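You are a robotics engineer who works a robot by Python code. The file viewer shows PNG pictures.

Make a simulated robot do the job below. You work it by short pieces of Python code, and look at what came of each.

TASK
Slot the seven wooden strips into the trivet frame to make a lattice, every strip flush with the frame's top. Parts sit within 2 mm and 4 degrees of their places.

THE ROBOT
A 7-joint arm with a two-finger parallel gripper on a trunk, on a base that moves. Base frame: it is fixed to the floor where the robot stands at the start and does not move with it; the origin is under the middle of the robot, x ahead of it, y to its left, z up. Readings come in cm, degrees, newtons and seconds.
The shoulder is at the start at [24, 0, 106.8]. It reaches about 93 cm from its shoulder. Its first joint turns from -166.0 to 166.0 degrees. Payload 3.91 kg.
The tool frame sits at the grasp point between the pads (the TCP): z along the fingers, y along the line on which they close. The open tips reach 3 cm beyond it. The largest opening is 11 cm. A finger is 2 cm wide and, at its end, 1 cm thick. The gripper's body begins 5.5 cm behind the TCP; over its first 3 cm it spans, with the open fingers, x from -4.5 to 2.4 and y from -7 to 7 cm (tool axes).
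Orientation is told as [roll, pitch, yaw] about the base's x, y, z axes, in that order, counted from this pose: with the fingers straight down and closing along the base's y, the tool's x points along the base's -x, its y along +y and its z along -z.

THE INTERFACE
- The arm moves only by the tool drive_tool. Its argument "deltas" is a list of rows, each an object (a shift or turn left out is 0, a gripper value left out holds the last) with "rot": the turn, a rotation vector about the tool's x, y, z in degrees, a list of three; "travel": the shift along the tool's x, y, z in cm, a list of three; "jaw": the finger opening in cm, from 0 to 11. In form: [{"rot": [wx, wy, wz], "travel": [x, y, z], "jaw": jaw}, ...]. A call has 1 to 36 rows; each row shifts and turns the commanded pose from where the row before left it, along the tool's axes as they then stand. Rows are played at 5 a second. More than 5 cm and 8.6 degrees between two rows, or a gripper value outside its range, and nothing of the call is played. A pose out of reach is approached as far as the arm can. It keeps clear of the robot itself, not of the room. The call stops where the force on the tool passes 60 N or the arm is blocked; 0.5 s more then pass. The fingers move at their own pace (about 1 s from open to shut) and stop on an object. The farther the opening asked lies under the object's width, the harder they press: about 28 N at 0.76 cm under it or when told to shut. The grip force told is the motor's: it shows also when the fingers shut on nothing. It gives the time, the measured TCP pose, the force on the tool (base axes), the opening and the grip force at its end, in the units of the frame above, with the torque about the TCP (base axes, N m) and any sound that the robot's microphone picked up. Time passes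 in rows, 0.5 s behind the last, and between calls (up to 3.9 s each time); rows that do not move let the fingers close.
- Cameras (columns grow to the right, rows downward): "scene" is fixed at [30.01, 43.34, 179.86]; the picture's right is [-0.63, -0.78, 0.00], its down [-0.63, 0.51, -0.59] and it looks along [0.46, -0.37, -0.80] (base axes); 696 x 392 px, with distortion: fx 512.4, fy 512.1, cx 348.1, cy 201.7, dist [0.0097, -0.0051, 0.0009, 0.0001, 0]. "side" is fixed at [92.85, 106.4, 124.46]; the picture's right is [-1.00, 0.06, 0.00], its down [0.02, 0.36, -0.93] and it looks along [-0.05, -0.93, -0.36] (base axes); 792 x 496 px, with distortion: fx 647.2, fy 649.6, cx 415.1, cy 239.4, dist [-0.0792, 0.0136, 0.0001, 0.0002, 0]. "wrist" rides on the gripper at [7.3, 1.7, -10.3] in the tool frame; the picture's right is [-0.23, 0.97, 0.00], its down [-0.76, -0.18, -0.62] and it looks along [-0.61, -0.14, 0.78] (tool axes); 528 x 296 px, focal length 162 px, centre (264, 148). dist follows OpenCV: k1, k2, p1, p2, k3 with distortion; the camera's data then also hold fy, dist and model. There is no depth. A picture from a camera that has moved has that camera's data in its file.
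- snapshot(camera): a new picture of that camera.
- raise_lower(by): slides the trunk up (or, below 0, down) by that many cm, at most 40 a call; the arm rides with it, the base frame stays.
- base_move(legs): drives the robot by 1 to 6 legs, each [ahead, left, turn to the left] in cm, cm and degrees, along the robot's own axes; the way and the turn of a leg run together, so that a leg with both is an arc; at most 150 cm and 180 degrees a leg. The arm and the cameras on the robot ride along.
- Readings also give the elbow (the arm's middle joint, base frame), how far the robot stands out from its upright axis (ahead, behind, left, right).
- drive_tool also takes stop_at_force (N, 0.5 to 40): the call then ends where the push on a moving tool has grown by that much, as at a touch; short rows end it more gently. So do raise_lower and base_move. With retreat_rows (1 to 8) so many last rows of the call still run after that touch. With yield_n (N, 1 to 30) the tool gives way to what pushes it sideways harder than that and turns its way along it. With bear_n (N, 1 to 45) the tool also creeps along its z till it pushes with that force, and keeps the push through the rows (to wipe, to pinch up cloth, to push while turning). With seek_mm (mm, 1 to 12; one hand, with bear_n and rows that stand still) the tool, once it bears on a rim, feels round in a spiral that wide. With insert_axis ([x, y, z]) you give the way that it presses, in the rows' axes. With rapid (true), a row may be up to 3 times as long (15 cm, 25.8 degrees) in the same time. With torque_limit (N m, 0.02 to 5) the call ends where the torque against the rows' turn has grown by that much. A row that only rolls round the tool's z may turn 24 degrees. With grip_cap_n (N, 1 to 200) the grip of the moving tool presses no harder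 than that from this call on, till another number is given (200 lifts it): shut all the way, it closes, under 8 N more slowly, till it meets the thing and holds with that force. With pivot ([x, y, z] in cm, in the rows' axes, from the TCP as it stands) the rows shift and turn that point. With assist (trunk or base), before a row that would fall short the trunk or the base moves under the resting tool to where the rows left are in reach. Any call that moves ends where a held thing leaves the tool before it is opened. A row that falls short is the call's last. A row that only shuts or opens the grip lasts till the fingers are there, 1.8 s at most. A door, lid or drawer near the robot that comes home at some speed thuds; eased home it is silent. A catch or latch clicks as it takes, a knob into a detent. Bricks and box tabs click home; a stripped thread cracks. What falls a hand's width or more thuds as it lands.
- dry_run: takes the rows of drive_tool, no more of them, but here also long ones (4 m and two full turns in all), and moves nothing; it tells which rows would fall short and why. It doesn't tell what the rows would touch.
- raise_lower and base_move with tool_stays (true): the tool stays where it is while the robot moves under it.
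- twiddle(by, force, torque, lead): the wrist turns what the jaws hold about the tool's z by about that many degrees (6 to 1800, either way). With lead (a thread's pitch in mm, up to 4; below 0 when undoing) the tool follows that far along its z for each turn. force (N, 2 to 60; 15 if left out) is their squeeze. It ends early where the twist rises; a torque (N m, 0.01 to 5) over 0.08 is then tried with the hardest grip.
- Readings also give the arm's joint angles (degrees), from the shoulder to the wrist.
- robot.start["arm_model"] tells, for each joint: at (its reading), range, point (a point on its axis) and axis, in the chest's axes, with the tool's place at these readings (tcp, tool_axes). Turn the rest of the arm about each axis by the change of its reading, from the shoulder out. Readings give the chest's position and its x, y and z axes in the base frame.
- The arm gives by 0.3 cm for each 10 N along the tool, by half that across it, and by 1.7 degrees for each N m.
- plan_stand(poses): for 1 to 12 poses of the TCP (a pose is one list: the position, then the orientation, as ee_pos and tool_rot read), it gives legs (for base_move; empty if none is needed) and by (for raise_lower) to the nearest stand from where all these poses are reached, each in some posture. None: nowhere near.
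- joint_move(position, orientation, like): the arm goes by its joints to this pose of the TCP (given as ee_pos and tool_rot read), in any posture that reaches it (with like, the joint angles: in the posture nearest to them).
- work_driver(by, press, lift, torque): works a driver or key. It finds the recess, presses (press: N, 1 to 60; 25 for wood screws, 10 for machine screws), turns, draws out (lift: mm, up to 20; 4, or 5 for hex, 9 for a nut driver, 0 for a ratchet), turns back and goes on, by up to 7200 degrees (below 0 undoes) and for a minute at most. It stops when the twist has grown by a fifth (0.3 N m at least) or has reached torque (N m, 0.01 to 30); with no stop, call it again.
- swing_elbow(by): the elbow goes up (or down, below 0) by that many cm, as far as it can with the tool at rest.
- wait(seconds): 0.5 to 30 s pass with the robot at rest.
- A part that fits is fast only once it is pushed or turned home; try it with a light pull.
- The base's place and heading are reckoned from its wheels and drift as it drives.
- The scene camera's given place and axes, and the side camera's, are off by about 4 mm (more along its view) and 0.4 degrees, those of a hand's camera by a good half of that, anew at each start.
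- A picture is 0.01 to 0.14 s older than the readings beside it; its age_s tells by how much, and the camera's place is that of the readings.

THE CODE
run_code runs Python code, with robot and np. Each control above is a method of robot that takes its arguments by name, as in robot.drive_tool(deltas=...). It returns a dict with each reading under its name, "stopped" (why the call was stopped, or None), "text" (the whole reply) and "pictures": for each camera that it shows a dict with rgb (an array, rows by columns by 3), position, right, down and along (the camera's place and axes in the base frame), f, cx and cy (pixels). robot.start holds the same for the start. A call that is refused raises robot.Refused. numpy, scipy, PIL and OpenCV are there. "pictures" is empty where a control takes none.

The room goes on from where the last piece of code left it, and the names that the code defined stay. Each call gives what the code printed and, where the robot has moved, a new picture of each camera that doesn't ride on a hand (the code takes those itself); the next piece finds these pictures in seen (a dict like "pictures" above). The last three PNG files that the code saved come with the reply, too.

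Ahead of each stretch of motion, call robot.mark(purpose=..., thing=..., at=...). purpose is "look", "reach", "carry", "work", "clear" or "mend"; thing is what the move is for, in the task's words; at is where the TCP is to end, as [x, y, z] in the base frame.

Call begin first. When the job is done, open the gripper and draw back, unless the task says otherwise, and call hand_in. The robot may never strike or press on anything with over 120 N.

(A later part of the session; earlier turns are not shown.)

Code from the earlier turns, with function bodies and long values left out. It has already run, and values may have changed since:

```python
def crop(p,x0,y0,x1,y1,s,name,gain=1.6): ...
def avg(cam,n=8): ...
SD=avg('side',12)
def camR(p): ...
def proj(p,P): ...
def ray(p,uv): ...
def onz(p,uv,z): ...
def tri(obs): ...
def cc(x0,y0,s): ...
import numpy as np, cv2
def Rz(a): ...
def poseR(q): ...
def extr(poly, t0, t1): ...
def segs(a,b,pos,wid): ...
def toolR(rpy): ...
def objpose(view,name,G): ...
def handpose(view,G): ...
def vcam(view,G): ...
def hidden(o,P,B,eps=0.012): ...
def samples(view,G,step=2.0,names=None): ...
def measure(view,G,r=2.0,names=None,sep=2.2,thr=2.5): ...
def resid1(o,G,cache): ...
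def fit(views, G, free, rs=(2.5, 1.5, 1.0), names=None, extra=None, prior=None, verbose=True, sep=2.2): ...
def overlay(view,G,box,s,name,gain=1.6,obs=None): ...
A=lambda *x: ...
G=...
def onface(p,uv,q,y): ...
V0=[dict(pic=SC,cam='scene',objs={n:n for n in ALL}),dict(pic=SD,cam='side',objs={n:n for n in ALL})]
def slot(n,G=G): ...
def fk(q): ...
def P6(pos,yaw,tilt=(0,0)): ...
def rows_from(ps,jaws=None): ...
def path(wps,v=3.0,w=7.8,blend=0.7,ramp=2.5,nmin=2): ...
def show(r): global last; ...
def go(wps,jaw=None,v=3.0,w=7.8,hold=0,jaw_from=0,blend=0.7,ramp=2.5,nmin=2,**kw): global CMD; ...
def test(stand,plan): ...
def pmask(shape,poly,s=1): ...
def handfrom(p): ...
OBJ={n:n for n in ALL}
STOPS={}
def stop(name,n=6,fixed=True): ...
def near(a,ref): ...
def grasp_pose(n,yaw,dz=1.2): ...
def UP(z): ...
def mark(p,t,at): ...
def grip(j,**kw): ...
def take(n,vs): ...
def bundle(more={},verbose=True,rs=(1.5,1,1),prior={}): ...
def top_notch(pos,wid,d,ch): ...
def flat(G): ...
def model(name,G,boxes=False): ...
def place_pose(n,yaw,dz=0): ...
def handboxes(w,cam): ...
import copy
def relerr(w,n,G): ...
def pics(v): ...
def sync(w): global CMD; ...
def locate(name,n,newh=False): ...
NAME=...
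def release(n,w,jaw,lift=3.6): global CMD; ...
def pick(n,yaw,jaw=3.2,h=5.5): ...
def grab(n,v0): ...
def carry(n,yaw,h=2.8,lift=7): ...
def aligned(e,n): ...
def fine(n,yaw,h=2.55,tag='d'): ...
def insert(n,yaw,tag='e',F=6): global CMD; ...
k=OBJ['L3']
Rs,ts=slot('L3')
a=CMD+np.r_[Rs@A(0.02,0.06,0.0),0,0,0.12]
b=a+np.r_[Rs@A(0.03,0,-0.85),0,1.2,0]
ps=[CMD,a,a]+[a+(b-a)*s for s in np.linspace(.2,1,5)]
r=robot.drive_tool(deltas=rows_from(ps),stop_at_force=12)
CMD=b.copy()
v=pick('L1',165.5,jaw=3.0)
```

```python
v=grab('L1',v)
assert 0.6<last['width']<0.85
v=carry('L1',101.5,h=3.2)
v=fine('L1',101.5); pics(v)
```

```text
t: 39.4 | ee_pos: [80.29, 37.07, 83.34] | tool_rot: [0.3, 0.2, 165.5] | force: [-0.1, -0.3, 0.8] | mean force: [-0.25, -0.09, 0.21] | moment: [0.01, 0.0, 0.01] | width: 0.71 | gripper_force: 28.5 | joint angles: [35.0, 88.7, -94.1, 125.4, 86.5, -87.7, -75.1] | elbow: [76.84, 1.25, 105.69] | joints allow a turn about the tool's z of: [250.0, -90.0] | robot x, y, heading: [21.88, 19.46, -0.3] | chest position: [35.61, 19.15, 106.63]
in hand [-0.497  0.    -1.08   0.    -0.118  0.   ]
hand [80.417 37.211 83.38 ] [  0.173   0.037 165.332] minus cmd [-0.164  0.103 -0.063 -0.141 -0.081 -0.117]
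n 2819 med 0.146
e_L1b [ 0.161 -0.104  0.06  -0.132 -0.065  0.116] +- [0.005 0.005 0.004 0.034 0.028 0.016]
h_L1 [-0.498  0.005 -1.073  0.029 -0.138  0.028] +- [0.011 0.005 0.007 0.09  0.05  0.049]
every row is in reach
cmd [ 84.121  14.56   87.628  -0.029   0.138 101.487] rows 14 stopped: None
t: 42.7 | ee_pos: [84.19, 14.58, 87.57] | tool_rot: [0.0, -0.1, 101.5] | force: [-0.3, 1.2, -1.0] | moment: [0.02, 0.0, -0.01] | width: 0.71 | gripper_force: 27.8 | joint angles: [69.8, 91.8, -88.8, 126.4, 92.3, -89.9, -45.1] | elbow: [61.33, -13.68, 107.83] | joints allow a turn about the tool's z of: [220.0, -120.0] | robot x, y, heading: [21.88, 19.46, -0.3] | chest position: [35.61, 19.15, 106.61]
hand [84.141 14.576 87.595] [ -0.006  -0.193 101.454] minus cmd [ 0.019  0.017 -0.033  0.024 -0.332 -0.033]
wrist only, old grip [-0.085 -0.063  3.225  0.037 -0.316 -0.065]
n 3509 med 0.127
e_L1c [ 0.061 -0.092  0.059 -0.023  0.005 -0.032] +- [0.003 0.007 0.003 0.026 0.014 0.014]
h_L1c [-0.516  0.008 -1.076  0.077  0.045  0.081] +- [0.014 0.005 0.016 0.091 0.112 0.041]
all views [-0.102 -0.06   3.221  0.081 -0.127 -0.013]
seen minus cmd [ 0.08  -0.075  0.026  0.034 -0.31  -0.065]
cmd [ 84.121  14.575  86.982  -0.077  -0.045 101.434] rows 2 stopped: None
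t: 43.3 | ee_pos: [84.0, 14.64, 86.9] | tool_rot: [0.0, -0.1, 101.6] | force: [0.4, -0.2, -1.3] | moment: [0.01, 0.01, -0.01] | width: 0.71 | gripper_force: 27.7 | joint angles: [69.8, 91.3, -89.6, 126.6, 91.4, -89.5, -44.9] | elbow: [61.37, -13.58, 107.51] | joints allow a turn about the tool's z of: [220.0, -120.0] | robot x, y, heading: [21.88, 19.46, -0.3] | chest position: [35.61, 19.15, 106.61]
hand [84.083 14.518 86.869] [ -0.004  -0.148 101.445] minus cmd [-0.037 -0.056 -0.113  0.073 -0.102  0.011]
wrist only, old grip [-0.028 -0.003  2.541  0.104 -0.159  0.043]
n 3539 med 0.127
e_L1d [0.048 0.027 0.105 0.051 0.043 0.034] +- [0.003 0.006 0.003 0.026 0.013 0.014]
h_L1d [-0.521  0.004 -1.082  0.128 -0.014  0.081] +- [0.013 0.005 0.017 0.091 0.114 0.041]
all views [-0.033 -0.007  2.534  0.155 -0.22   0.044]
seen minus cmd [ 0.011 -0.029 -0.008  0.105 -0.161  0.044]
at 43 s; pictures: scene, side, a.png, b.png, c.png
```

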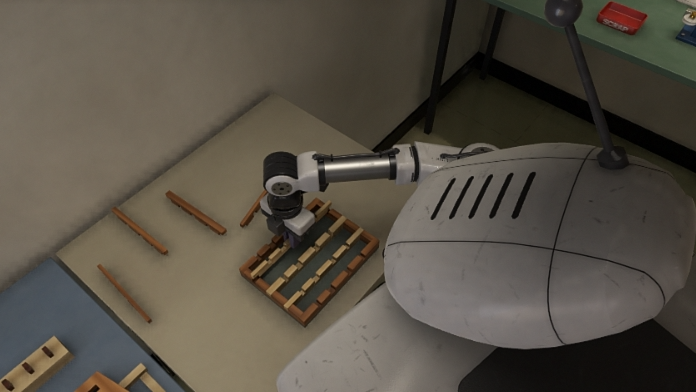

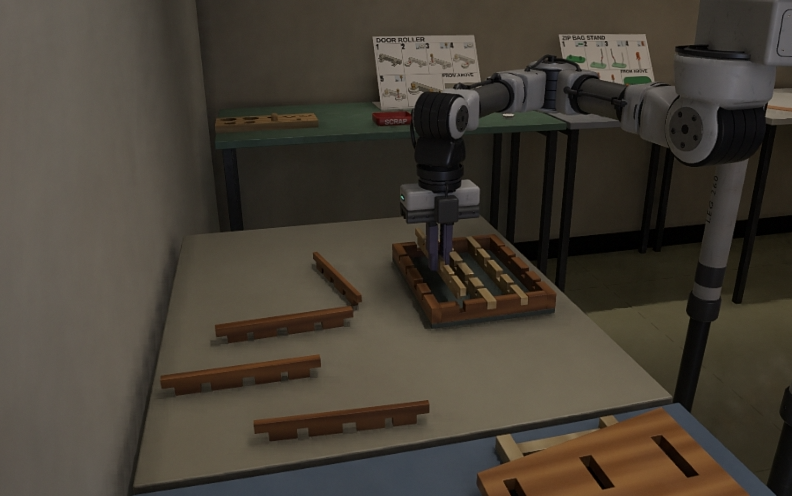

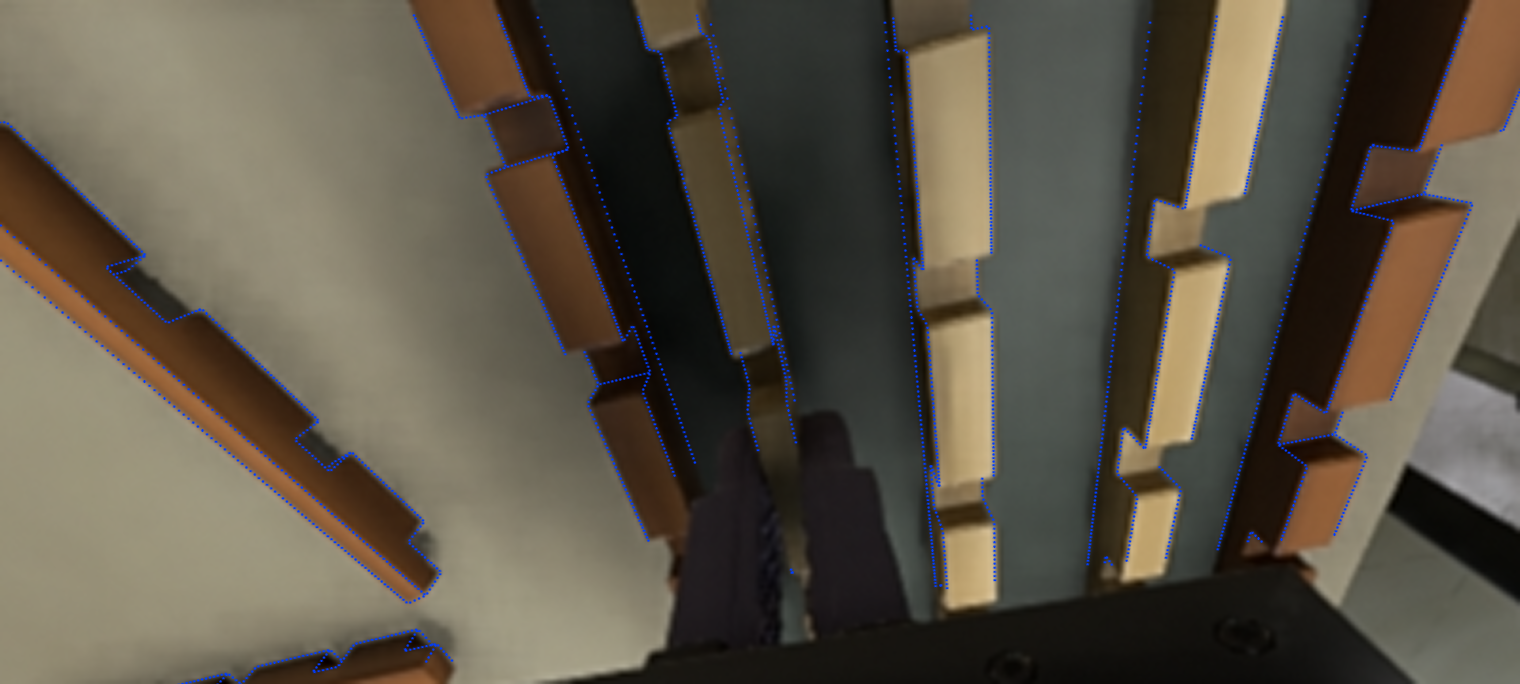

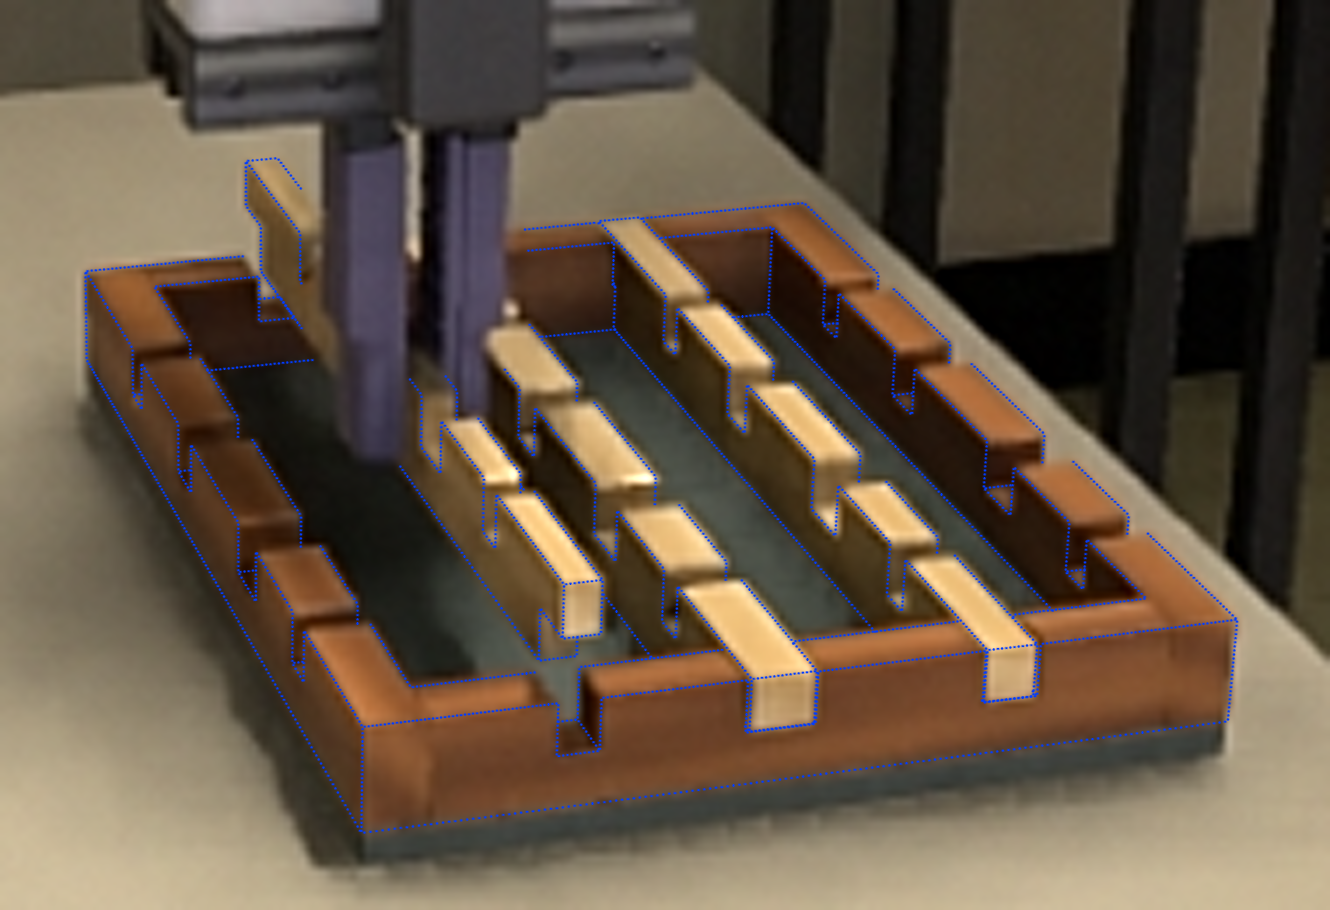

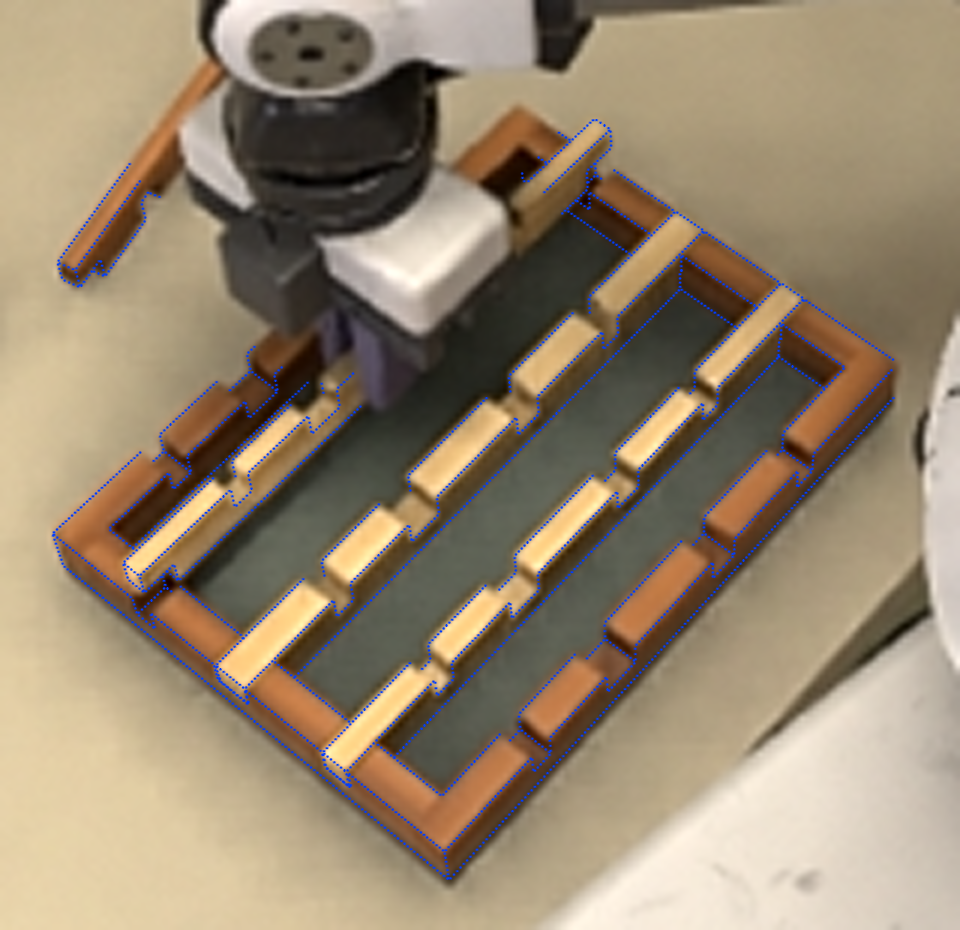

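```python
def lower(n,yaw,z1,tag,F=6,gain=1.0):
    global CMD
    p=place_pose(n,yaw); h=CMD[2]-p[2]; q=CMD-UP(h); p=q+gain*(p-q)
    zs=np.r_[h-.08,np.linspace(h-.25,z1,int(np.ceil((h-.25-z1)/.33))+1)]
    ps=[CMD]+[p+UP(z) for z in zs]
    r=robot.drive_tool(deltas=rows_from(ps),stop_at_force=F); CMD=ps[-1].copy(); print('stopped:',r['stopped']); show(r)
    return locate(n+tag,n)
v=lower('L1',101.5,1.4,'e',F=3,gain=.8)
e=relerr(v[0],'L1',G)
if aligned(e,'L1') and abs(e[4])<.5 and last['stopped'] is None: v=lower('L1',101.5,-.3,'f',F=8,gain=.7)
pics(v)
```

```text
stopped: None
t: 44.7 | ee_pos: [83.91, 14.64, 85.63] | tool_rot: [-0.2, 0.3, 101.6] | force: [-0.7, 0.1, -0.5] | moment: [0.01, -0.03, -0.03] | width: 0.71 | gripper_force: 28.0 | joint angles: [69.8, 90.5, -91.2, 126.9, 89.3, -88.8, -44.6] | elbow: [61.02, -13.45, 106.79] | joints allow a turn about the tool's z of: [220.0, -120.0] | robot x, y, heading: [21.88, 19.46, -0.3] | chest position: [35.61, 19.15, 106.61]
hand [83.87  14.658 85.616] [ -0.288   0.254 101.58 ] minus cmd [-0.248  0.085 -0.221 -0.191  0.285  0.136]
wrist only, old grip [-0.048  0.046  1.302 -0.113  0.177  0.045]
n 3565 med 0.127
e_L1e [ 0.205 -0.13   0.121  0.052  0.058 -0.098] +- [0.003 0.005 0.003 0.024 0.011 0.013]
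h_L1e [-0.517  0.003 -1.082  0.137 -0.012  0.062] +- [0.013 0.004 0.016 0.092 0.111 0.039]
all views [-0.042  0.045  1.302 -0.104  0.18   0.029]
seen minus cmd [-0.043 -0.045 -0.1   -0.145  0.222  0.039]
at 45 s; pictures: scene, side, a.png, b.png, c.png
```

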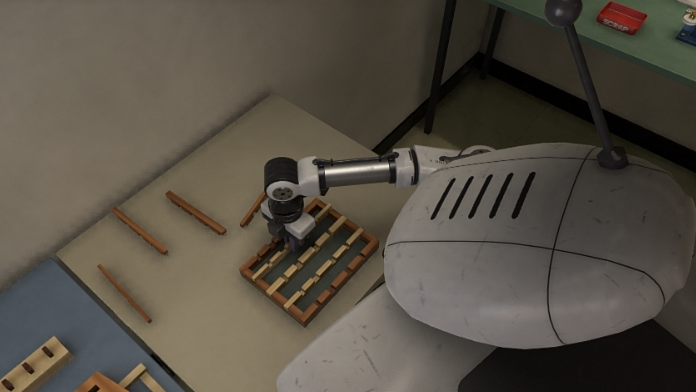

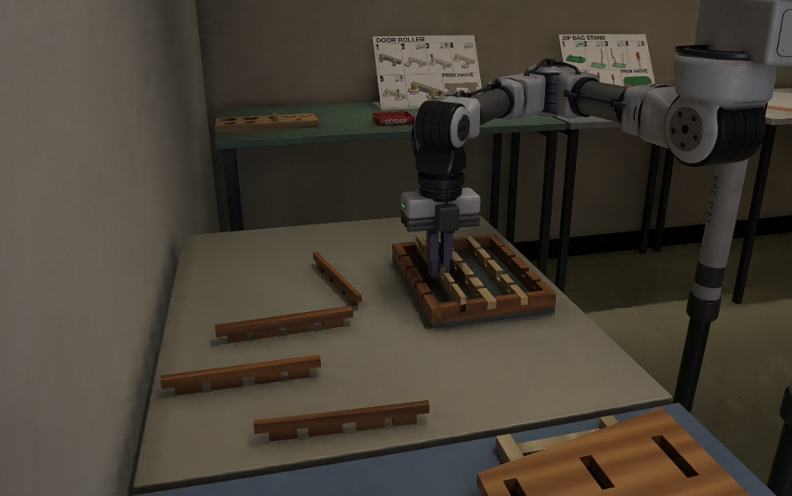

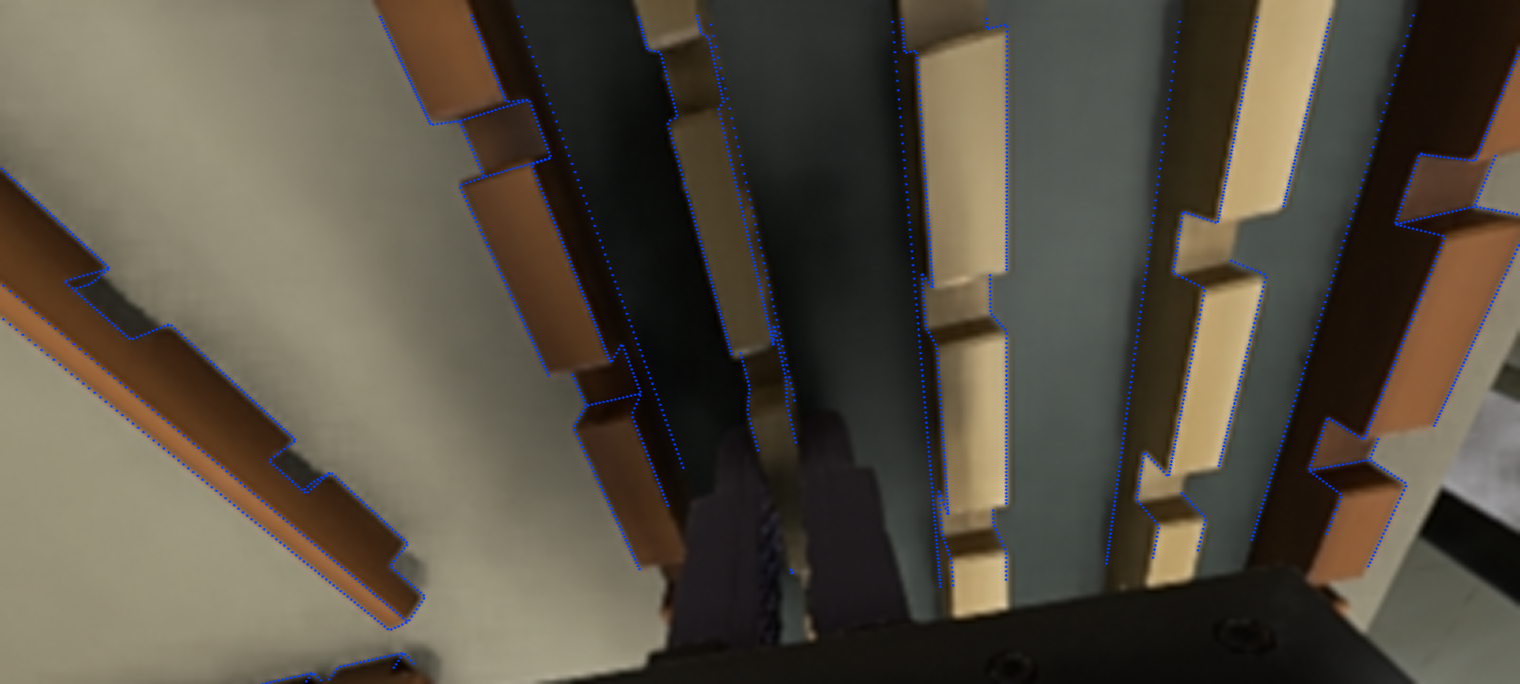

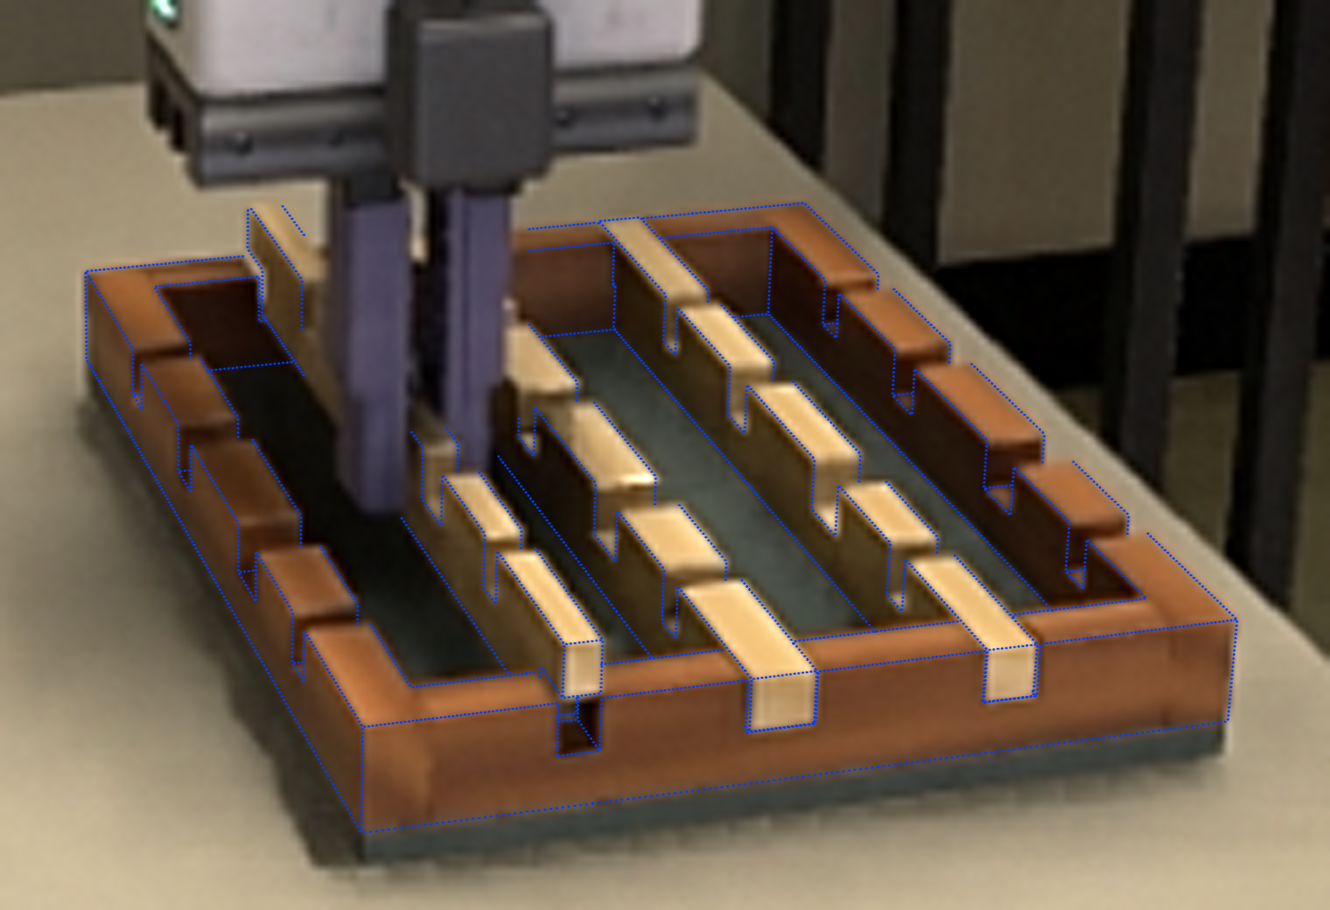

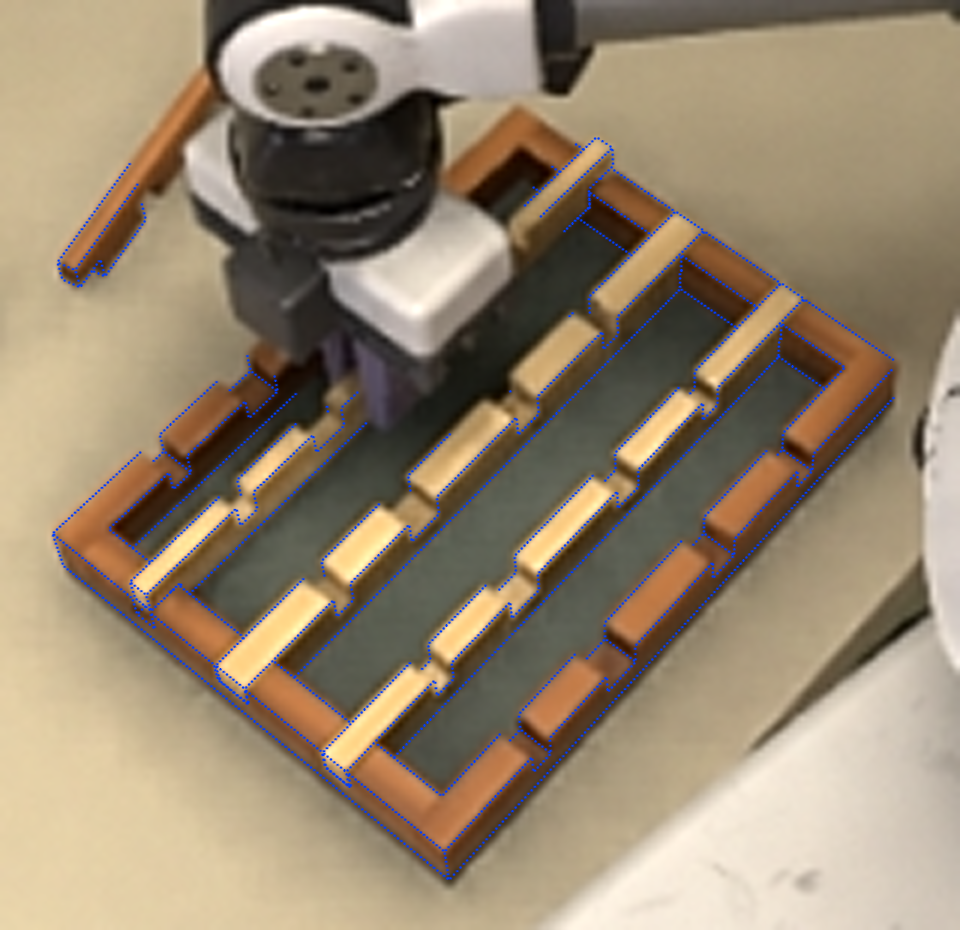

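```python
v=lower('L1',101.5,-.3,'f',F=8,gain=.9)
pics(v)
```

```text
stopped: stopped in row 7: the force on the tool changed by as much as was asked; the commanded pose now lies on the row's line, as far along as the tool got
t: 47.0 | ee_pos: [84.07, 14.71, 84.32] | tool_rot: [-0.3, 0.2, 101.5] | force: [1.1, -3.1, 1.2] | moment: [-0.06, -0.01, 0.02] | width: 0.71 | gripper_force: 27.8 | joint angles: [69.7, 89.4, -92.8, 126.7, 87.5, -88.1, -44.6] | elbow: [61.28, -13.46, 105.86] | joints allow a turn about the tool's z of: [220.0, -120.0] | robot x, y, heading: [21.88, 19.46, -0.3] | chest position: [35.61, 19.14, 106.6] | stopped in row 7: the force on the tool changed by as much as was asked; the commanded pose now lies on the row's line, as far along as the tool got
hand [84.075 14.673 84.457] [ -0.251   0.161 101.538] minus cmd [-0.034  0.102  0.32  -0.103  0.131  0.082]
wrist only, old grip [-0.016 -0.026  0.031 -0.159  0.032 -0.014]
n 3533 med 0.125
e_L1f [ 0.063 -0.106  0.01   0.122 -0.021 -0.097] +- [0.002 0.004 0.002 0.023 0.01  0.012]
h_L1f [-0.51   0.007 -1.072  0.152  0.082  0.067] +- [0.013 0.005 0.021 0.093 0.132 0.043]
all views [-0.008 -0.021  0.041 -0.144  0.128 -0.007]
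seen minus cmd [ 0.029 -0.005  0.33  -0.148  0.016 -0.015]
at 47 s; pictures: scene, side, a.png, b.png, c.png
```

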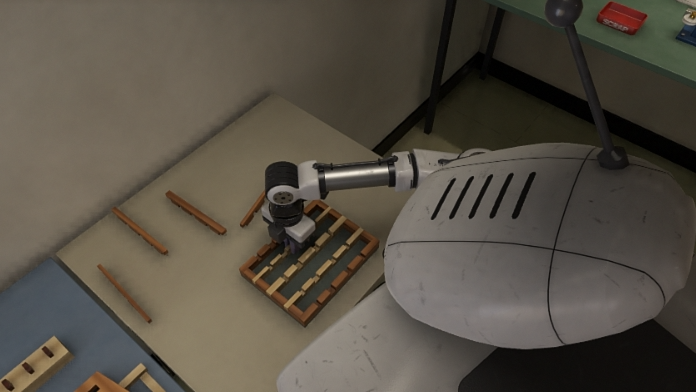

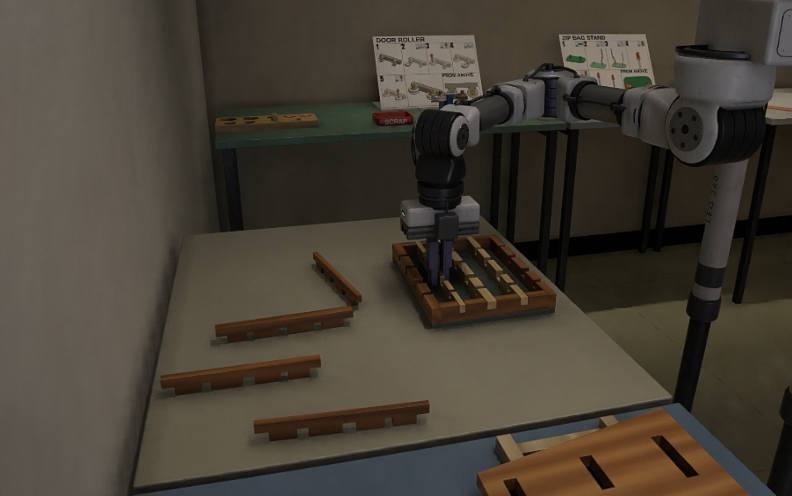

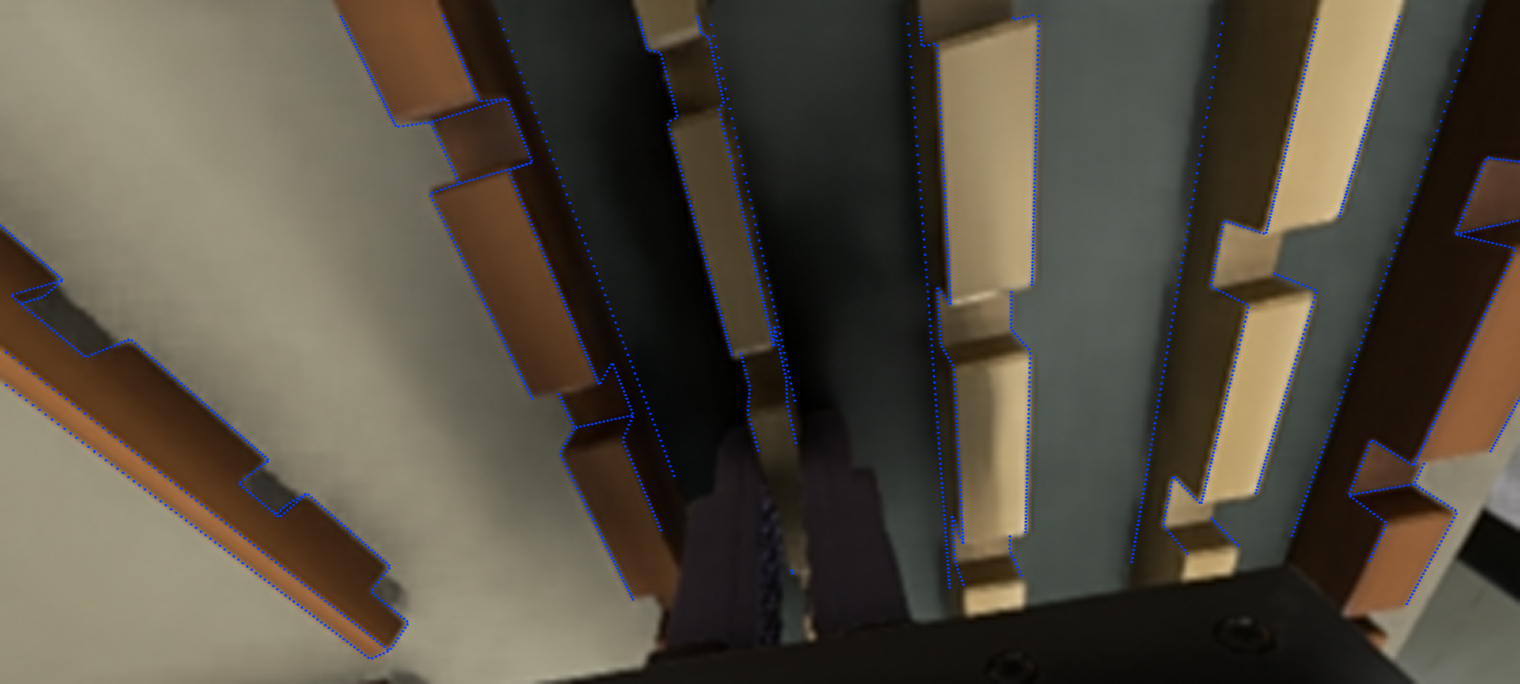

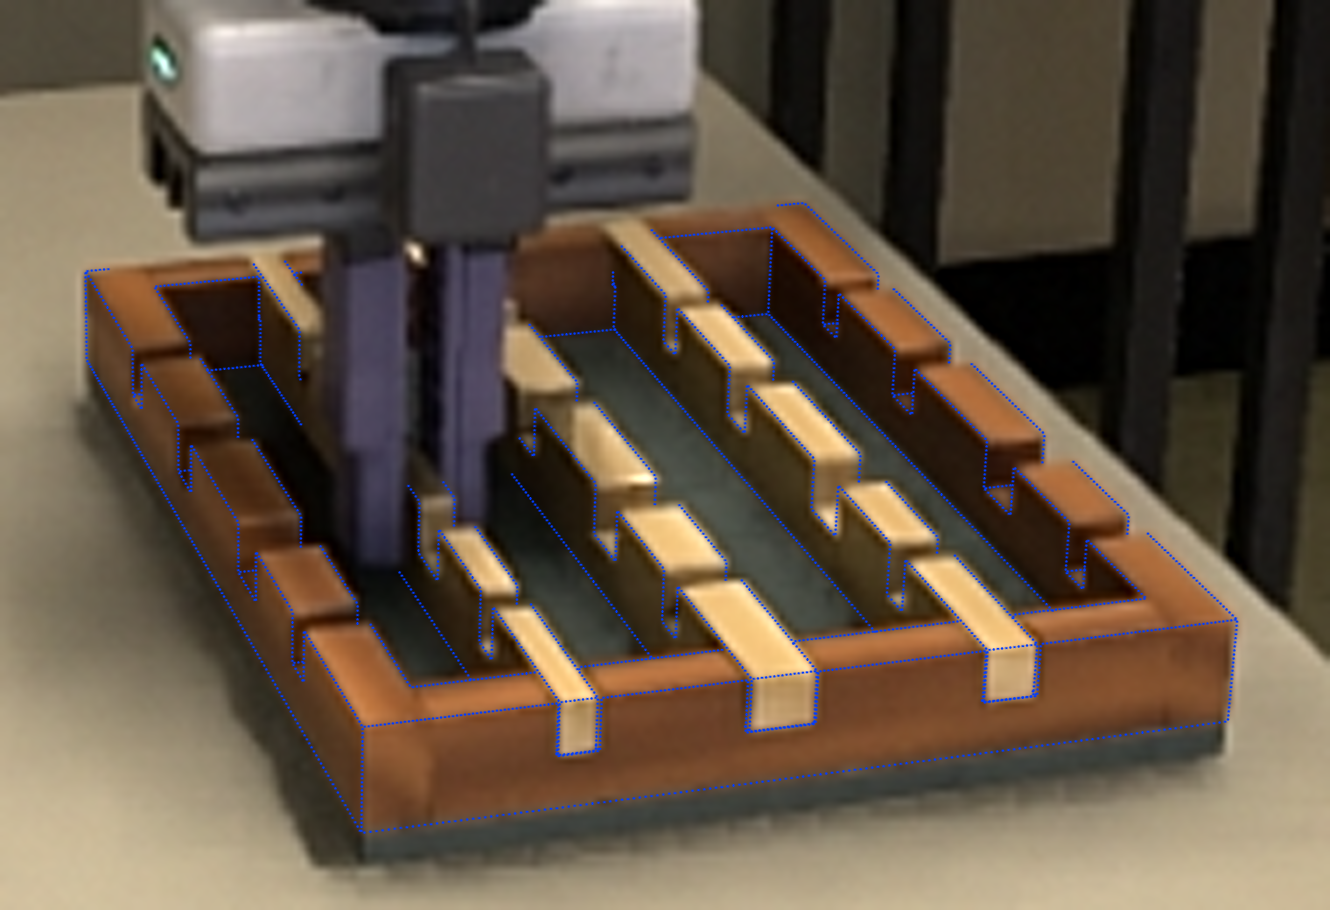

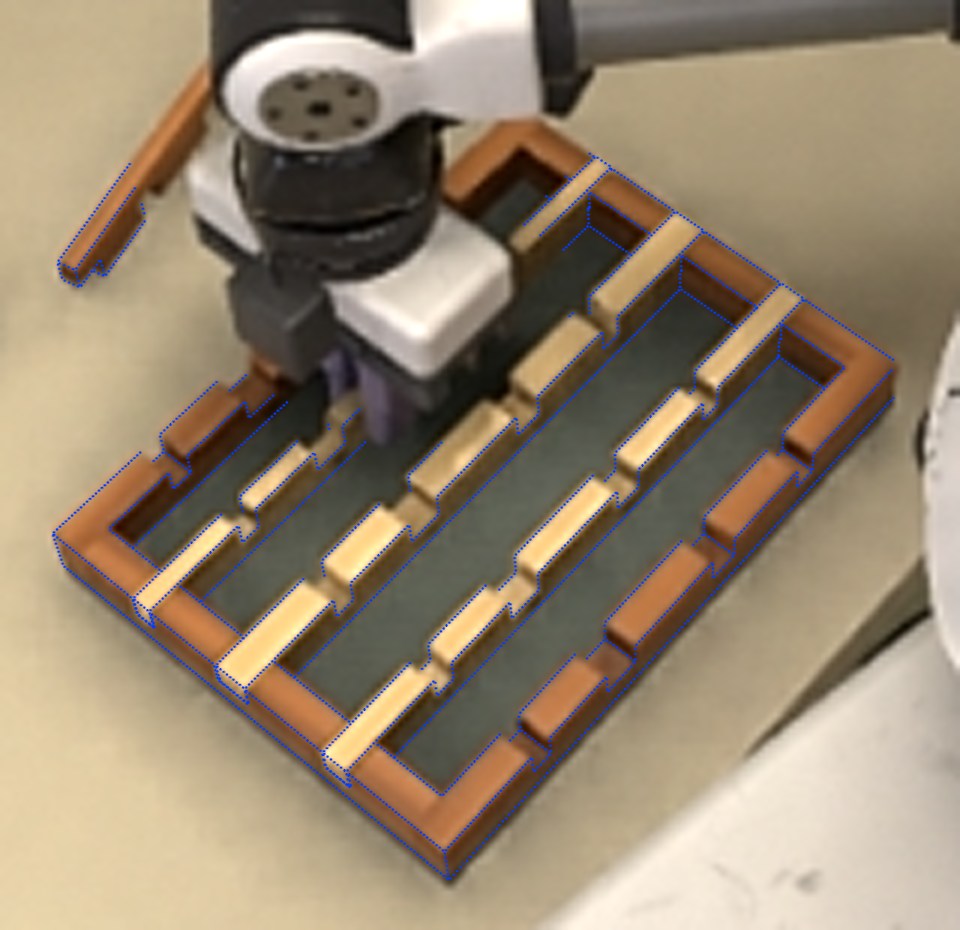

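```python
release('L1',v[0],2.2)
v=pick('S4',115.3,jaw=3.0)
overlay(v[0],G,(60,0,460,180),3.8,'a.png',1.2)
G2=copy.deepcopy(G)
vv=[STOPS[s][0] for s in('b','L2a','L2b','L2c','L2e','L3c','L3f','L1a','L1c','L1f','S4a')]
fr={'e_'+w['stop']:.3 for w in vv}; fr.update(us=.1,vs=.1,c=.05,d=.05,H=.05,sh=.05)
fr.update({'p_'+n:[.05,.05,.03,.2,.1,.2] for n in('L1','L2','L3')})
fit(V0+vv+v[1:],G2,fr,rs=(1,1),sep=1.8,verbose=['us','vs','c','d','H','sh','p_L1','p_L2','p_L3'])
for n in('L1','L2','L3'): print(n,relerr(v[0],n,G2))
```

```text
stopped None
t: 48.6 | ee_pos: [84.15, 14.73, 88.04] | tool_rot: [-0.3, 0.2, 101.5] | force: [0.0, -0.5, -0.4] | moment: [0.0, 0.05, -0.01] | width: 2.24 | gripper_force: 0.1 | joint angles: [69.7, 91.4, -87.7, 126.8, 92.1, -90.9, -44.6] | elbow: [61.42, -13.49, 107.57] | joints allow a turn about the tool's z of: [220.0, -120.0] | robot x, y, heading: [21.88, 19.46, -0.3] | chest position: [35.61, 19.15, 106.61]
every row is in reach
cmd [ 99.49   13.67   83.714   0.      0.    115.341] rows 11 stopped: None
t: 51.1 | ee_pos: [99.34, 13.74, 83.5] | tool_rot: [0.3, -0.1, 115.3] | force: [-0.4, -0.4, -0.6] | moment: [0.01, 0.03, 0.02] | width: 3.04 | gripper_force: 0.1 | joint angles: [52.7, 88.6, -92.3, 94.5, 88.6, -88.1, -73.7] | elbow: [70.28, -7.75, 105.56] | joints allow a turn about the tool's z of: [250.0, -90.0] | robot x, y, heading: [21.88, 19.46, -0.3] | chest position: [35.61, 19.11, 106.42]
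hand [99.257 13.723 83.553] [  0.272  -0.242 115.355] minus cmd [-0.232  0.053 -0.161  0.272 -0.242  0.014]
seen minus cmd [-0.126  0.088 -0.126  0.294 -0.292  0.086]
strip in hand frame [-2.09  -0.079 -1.213]
n 15615 med 0.126
us [-4.408  0.606  4.915] +- [0.007 0.006 0.005]
vs [-6.927 -2.23   3.4    7.58 ] +- [0.005 0.006 0.006 0.006]
c [0.121 0.108 0.113] +- [0.004 0.007 0.008]
d [1.206 1.216 1.146] +- [0.003 0.004 0.005]
H [2.322] +- [0.002]
sh [1.444] +- [0.007]
p_L1 [ 84.241  14.101  83.392   0.189   0.029 101.536] +- [0.008 0.009 0.008 0.173 0.056 0.059]
p_L2 [ 79.989  13.221  83.367   0.124   0.009 101.665] +- [0.003 0.006 0.004 0.094 0.028 0.023]
p_L3 [ 75.11   12.234  83.367  -0.044   0.034 101.396] +- [0.005 0.007 0.006 0.105 0.046 0.04 ]
L1 [ 0.027 -0.026  0.037  0.189  0.029  0.02 ]
L2 [0.013 0.007 0.012 0.124 0.009 0.15 ]
L3 [ 0.02  -0.029  0.012 -0.044  0.034 -0.119]
at 51 s; pictures: scene, side, a.png
```

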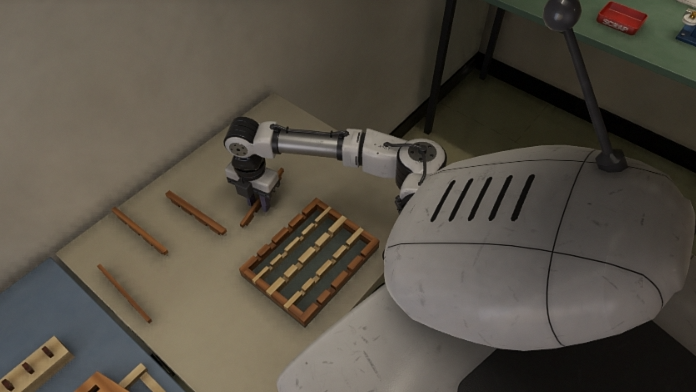

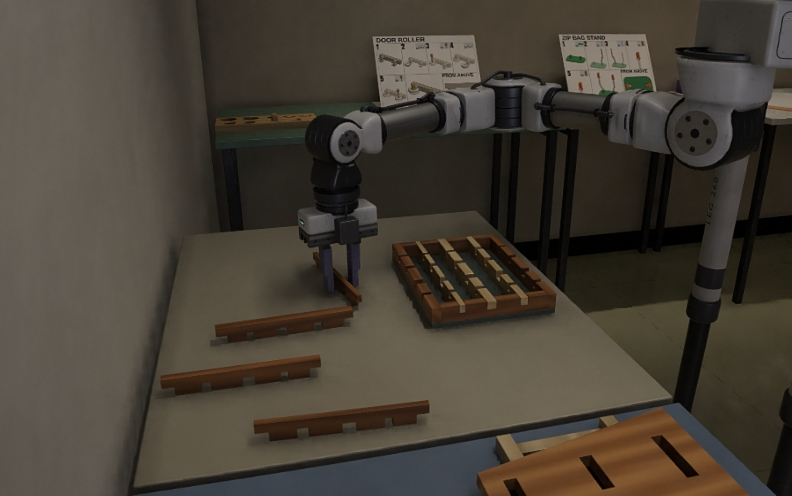

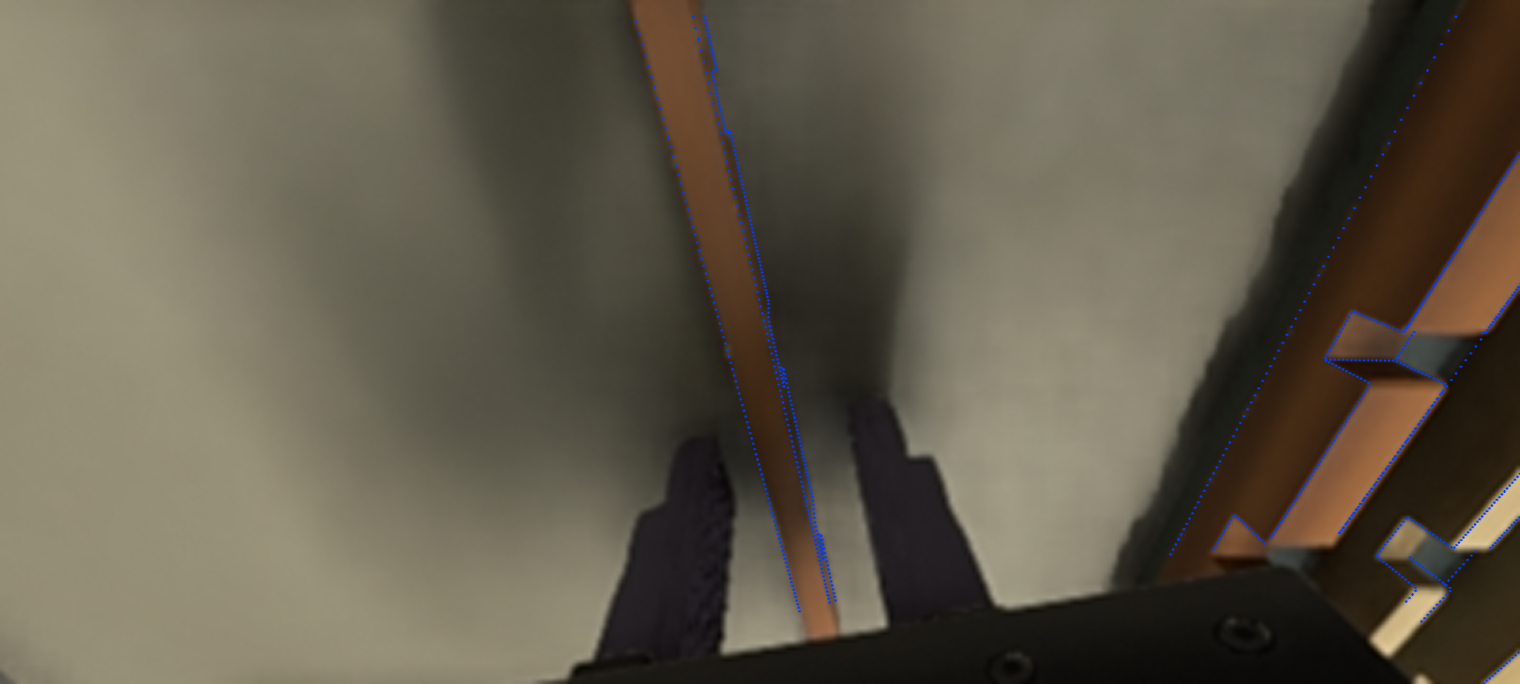

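```python
for k in('us','vs','c','d','sh','p_L1','p_L2','p_L3'): G[k]=G2[k].copy()
v=grab('S4',v)
assert 0.6<last['width']<0.85
v=carry('S4',191.5,h=3.2); pics(v)
```

```text
t: 52.1 | ee_pos: [99.34, 13.74, 83.54] | tool_rot: [0.3, -0.1, 115.3] | force: [0.2, -0.4, -0.3] | mean force: [0.12, -0.15, -0.08] | moment: [-0.03, -0.01, -0.02] | width: 0.73 | gripper_force: 27.8 | joint angles: [52.7, 88.6, -92.2, 94.5, 88.6, -88.1, -73.7] | elbow: [70.3, -7.46, 105.38] | joints allow a turn about the tool's z of: [250.0, -90.0] | robot x, y, heading: [21.88, 19.46, -0.3] | chest position: [35.62, 19.11, 106.42]
in hand [ -2.09    0.     -1.213   0.     -0.292 180.   ]
hand [99.247 13.722 83.602] [  0.273  -0.235 115.361] minus cmd [-0.117 -0.037  0.015 -0.021  0.057 -0.067]
n 3077 med 0.142
e_S4b [0.12  0.012 0.018 0.013 0.029 0.034] +- [0.01  0.008 0.01  0.031 0.02  0.026]
h_S4 [ -2.078   0.005  -1.242   0.035  -0.247 180.02 ] +- [0.036 0.006 0.013 0.097 0.058 0.06 ]
every row is in reach
cmd [ 78.756   5.893  87.807   0.035  -0.247 191.495] rows 15 stopped: None
t: 55.6 | ee_pos: [78.69, 5.9, 87.78] | tool_rot: [0.2, -0.1, -168.3] | force: [0.5, -0.5, 0.4] | moment: [-0.04, 0.0, 0.0] | width: 0.73 | gripper_force: 28.0 | joint angles: [87.2, 87.9, -86.2, 132.2, 90.9, -94.5, -146.8] | elbow: [50.71, -16.87, 105.54] | joints allow a turn about the tool's z of: [320.0, -20.0] | robot x, y, heading: [21.88, 19.46, -0.3] | chest position: [35.75, 19.13, 106.77]
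hand [78.7    5.956 87.939] [   0.252   -0.208 -168.407] minus cmd [-0.056  0.063  0.132  0.217  0.038  0.098]
wrist only, old grip [ 0.113  0.099  3.315 -0.12  -0.064  0.187]
n 3428 med 0.146
e_S4c [ 0.145  0.053 -0.018  0.097 -0.007  0.087] +- [0.004 0.007 0.009 0.035 0.036 0.013]
h_S4c [ -2.041   0.002  -1.233   0.022  -0.134 180.044] +- [0.036 0.005 0.013 0.096 0.134 0.067]
all views [ 0.076  0.103  3.326 -0.137  0.048  0.209]
seen minus cmd [0.09  0.116 0.114 0.124 0.064 0.185]
at 56 s; pictures: scene, side, a.png, b.png, c.png
```

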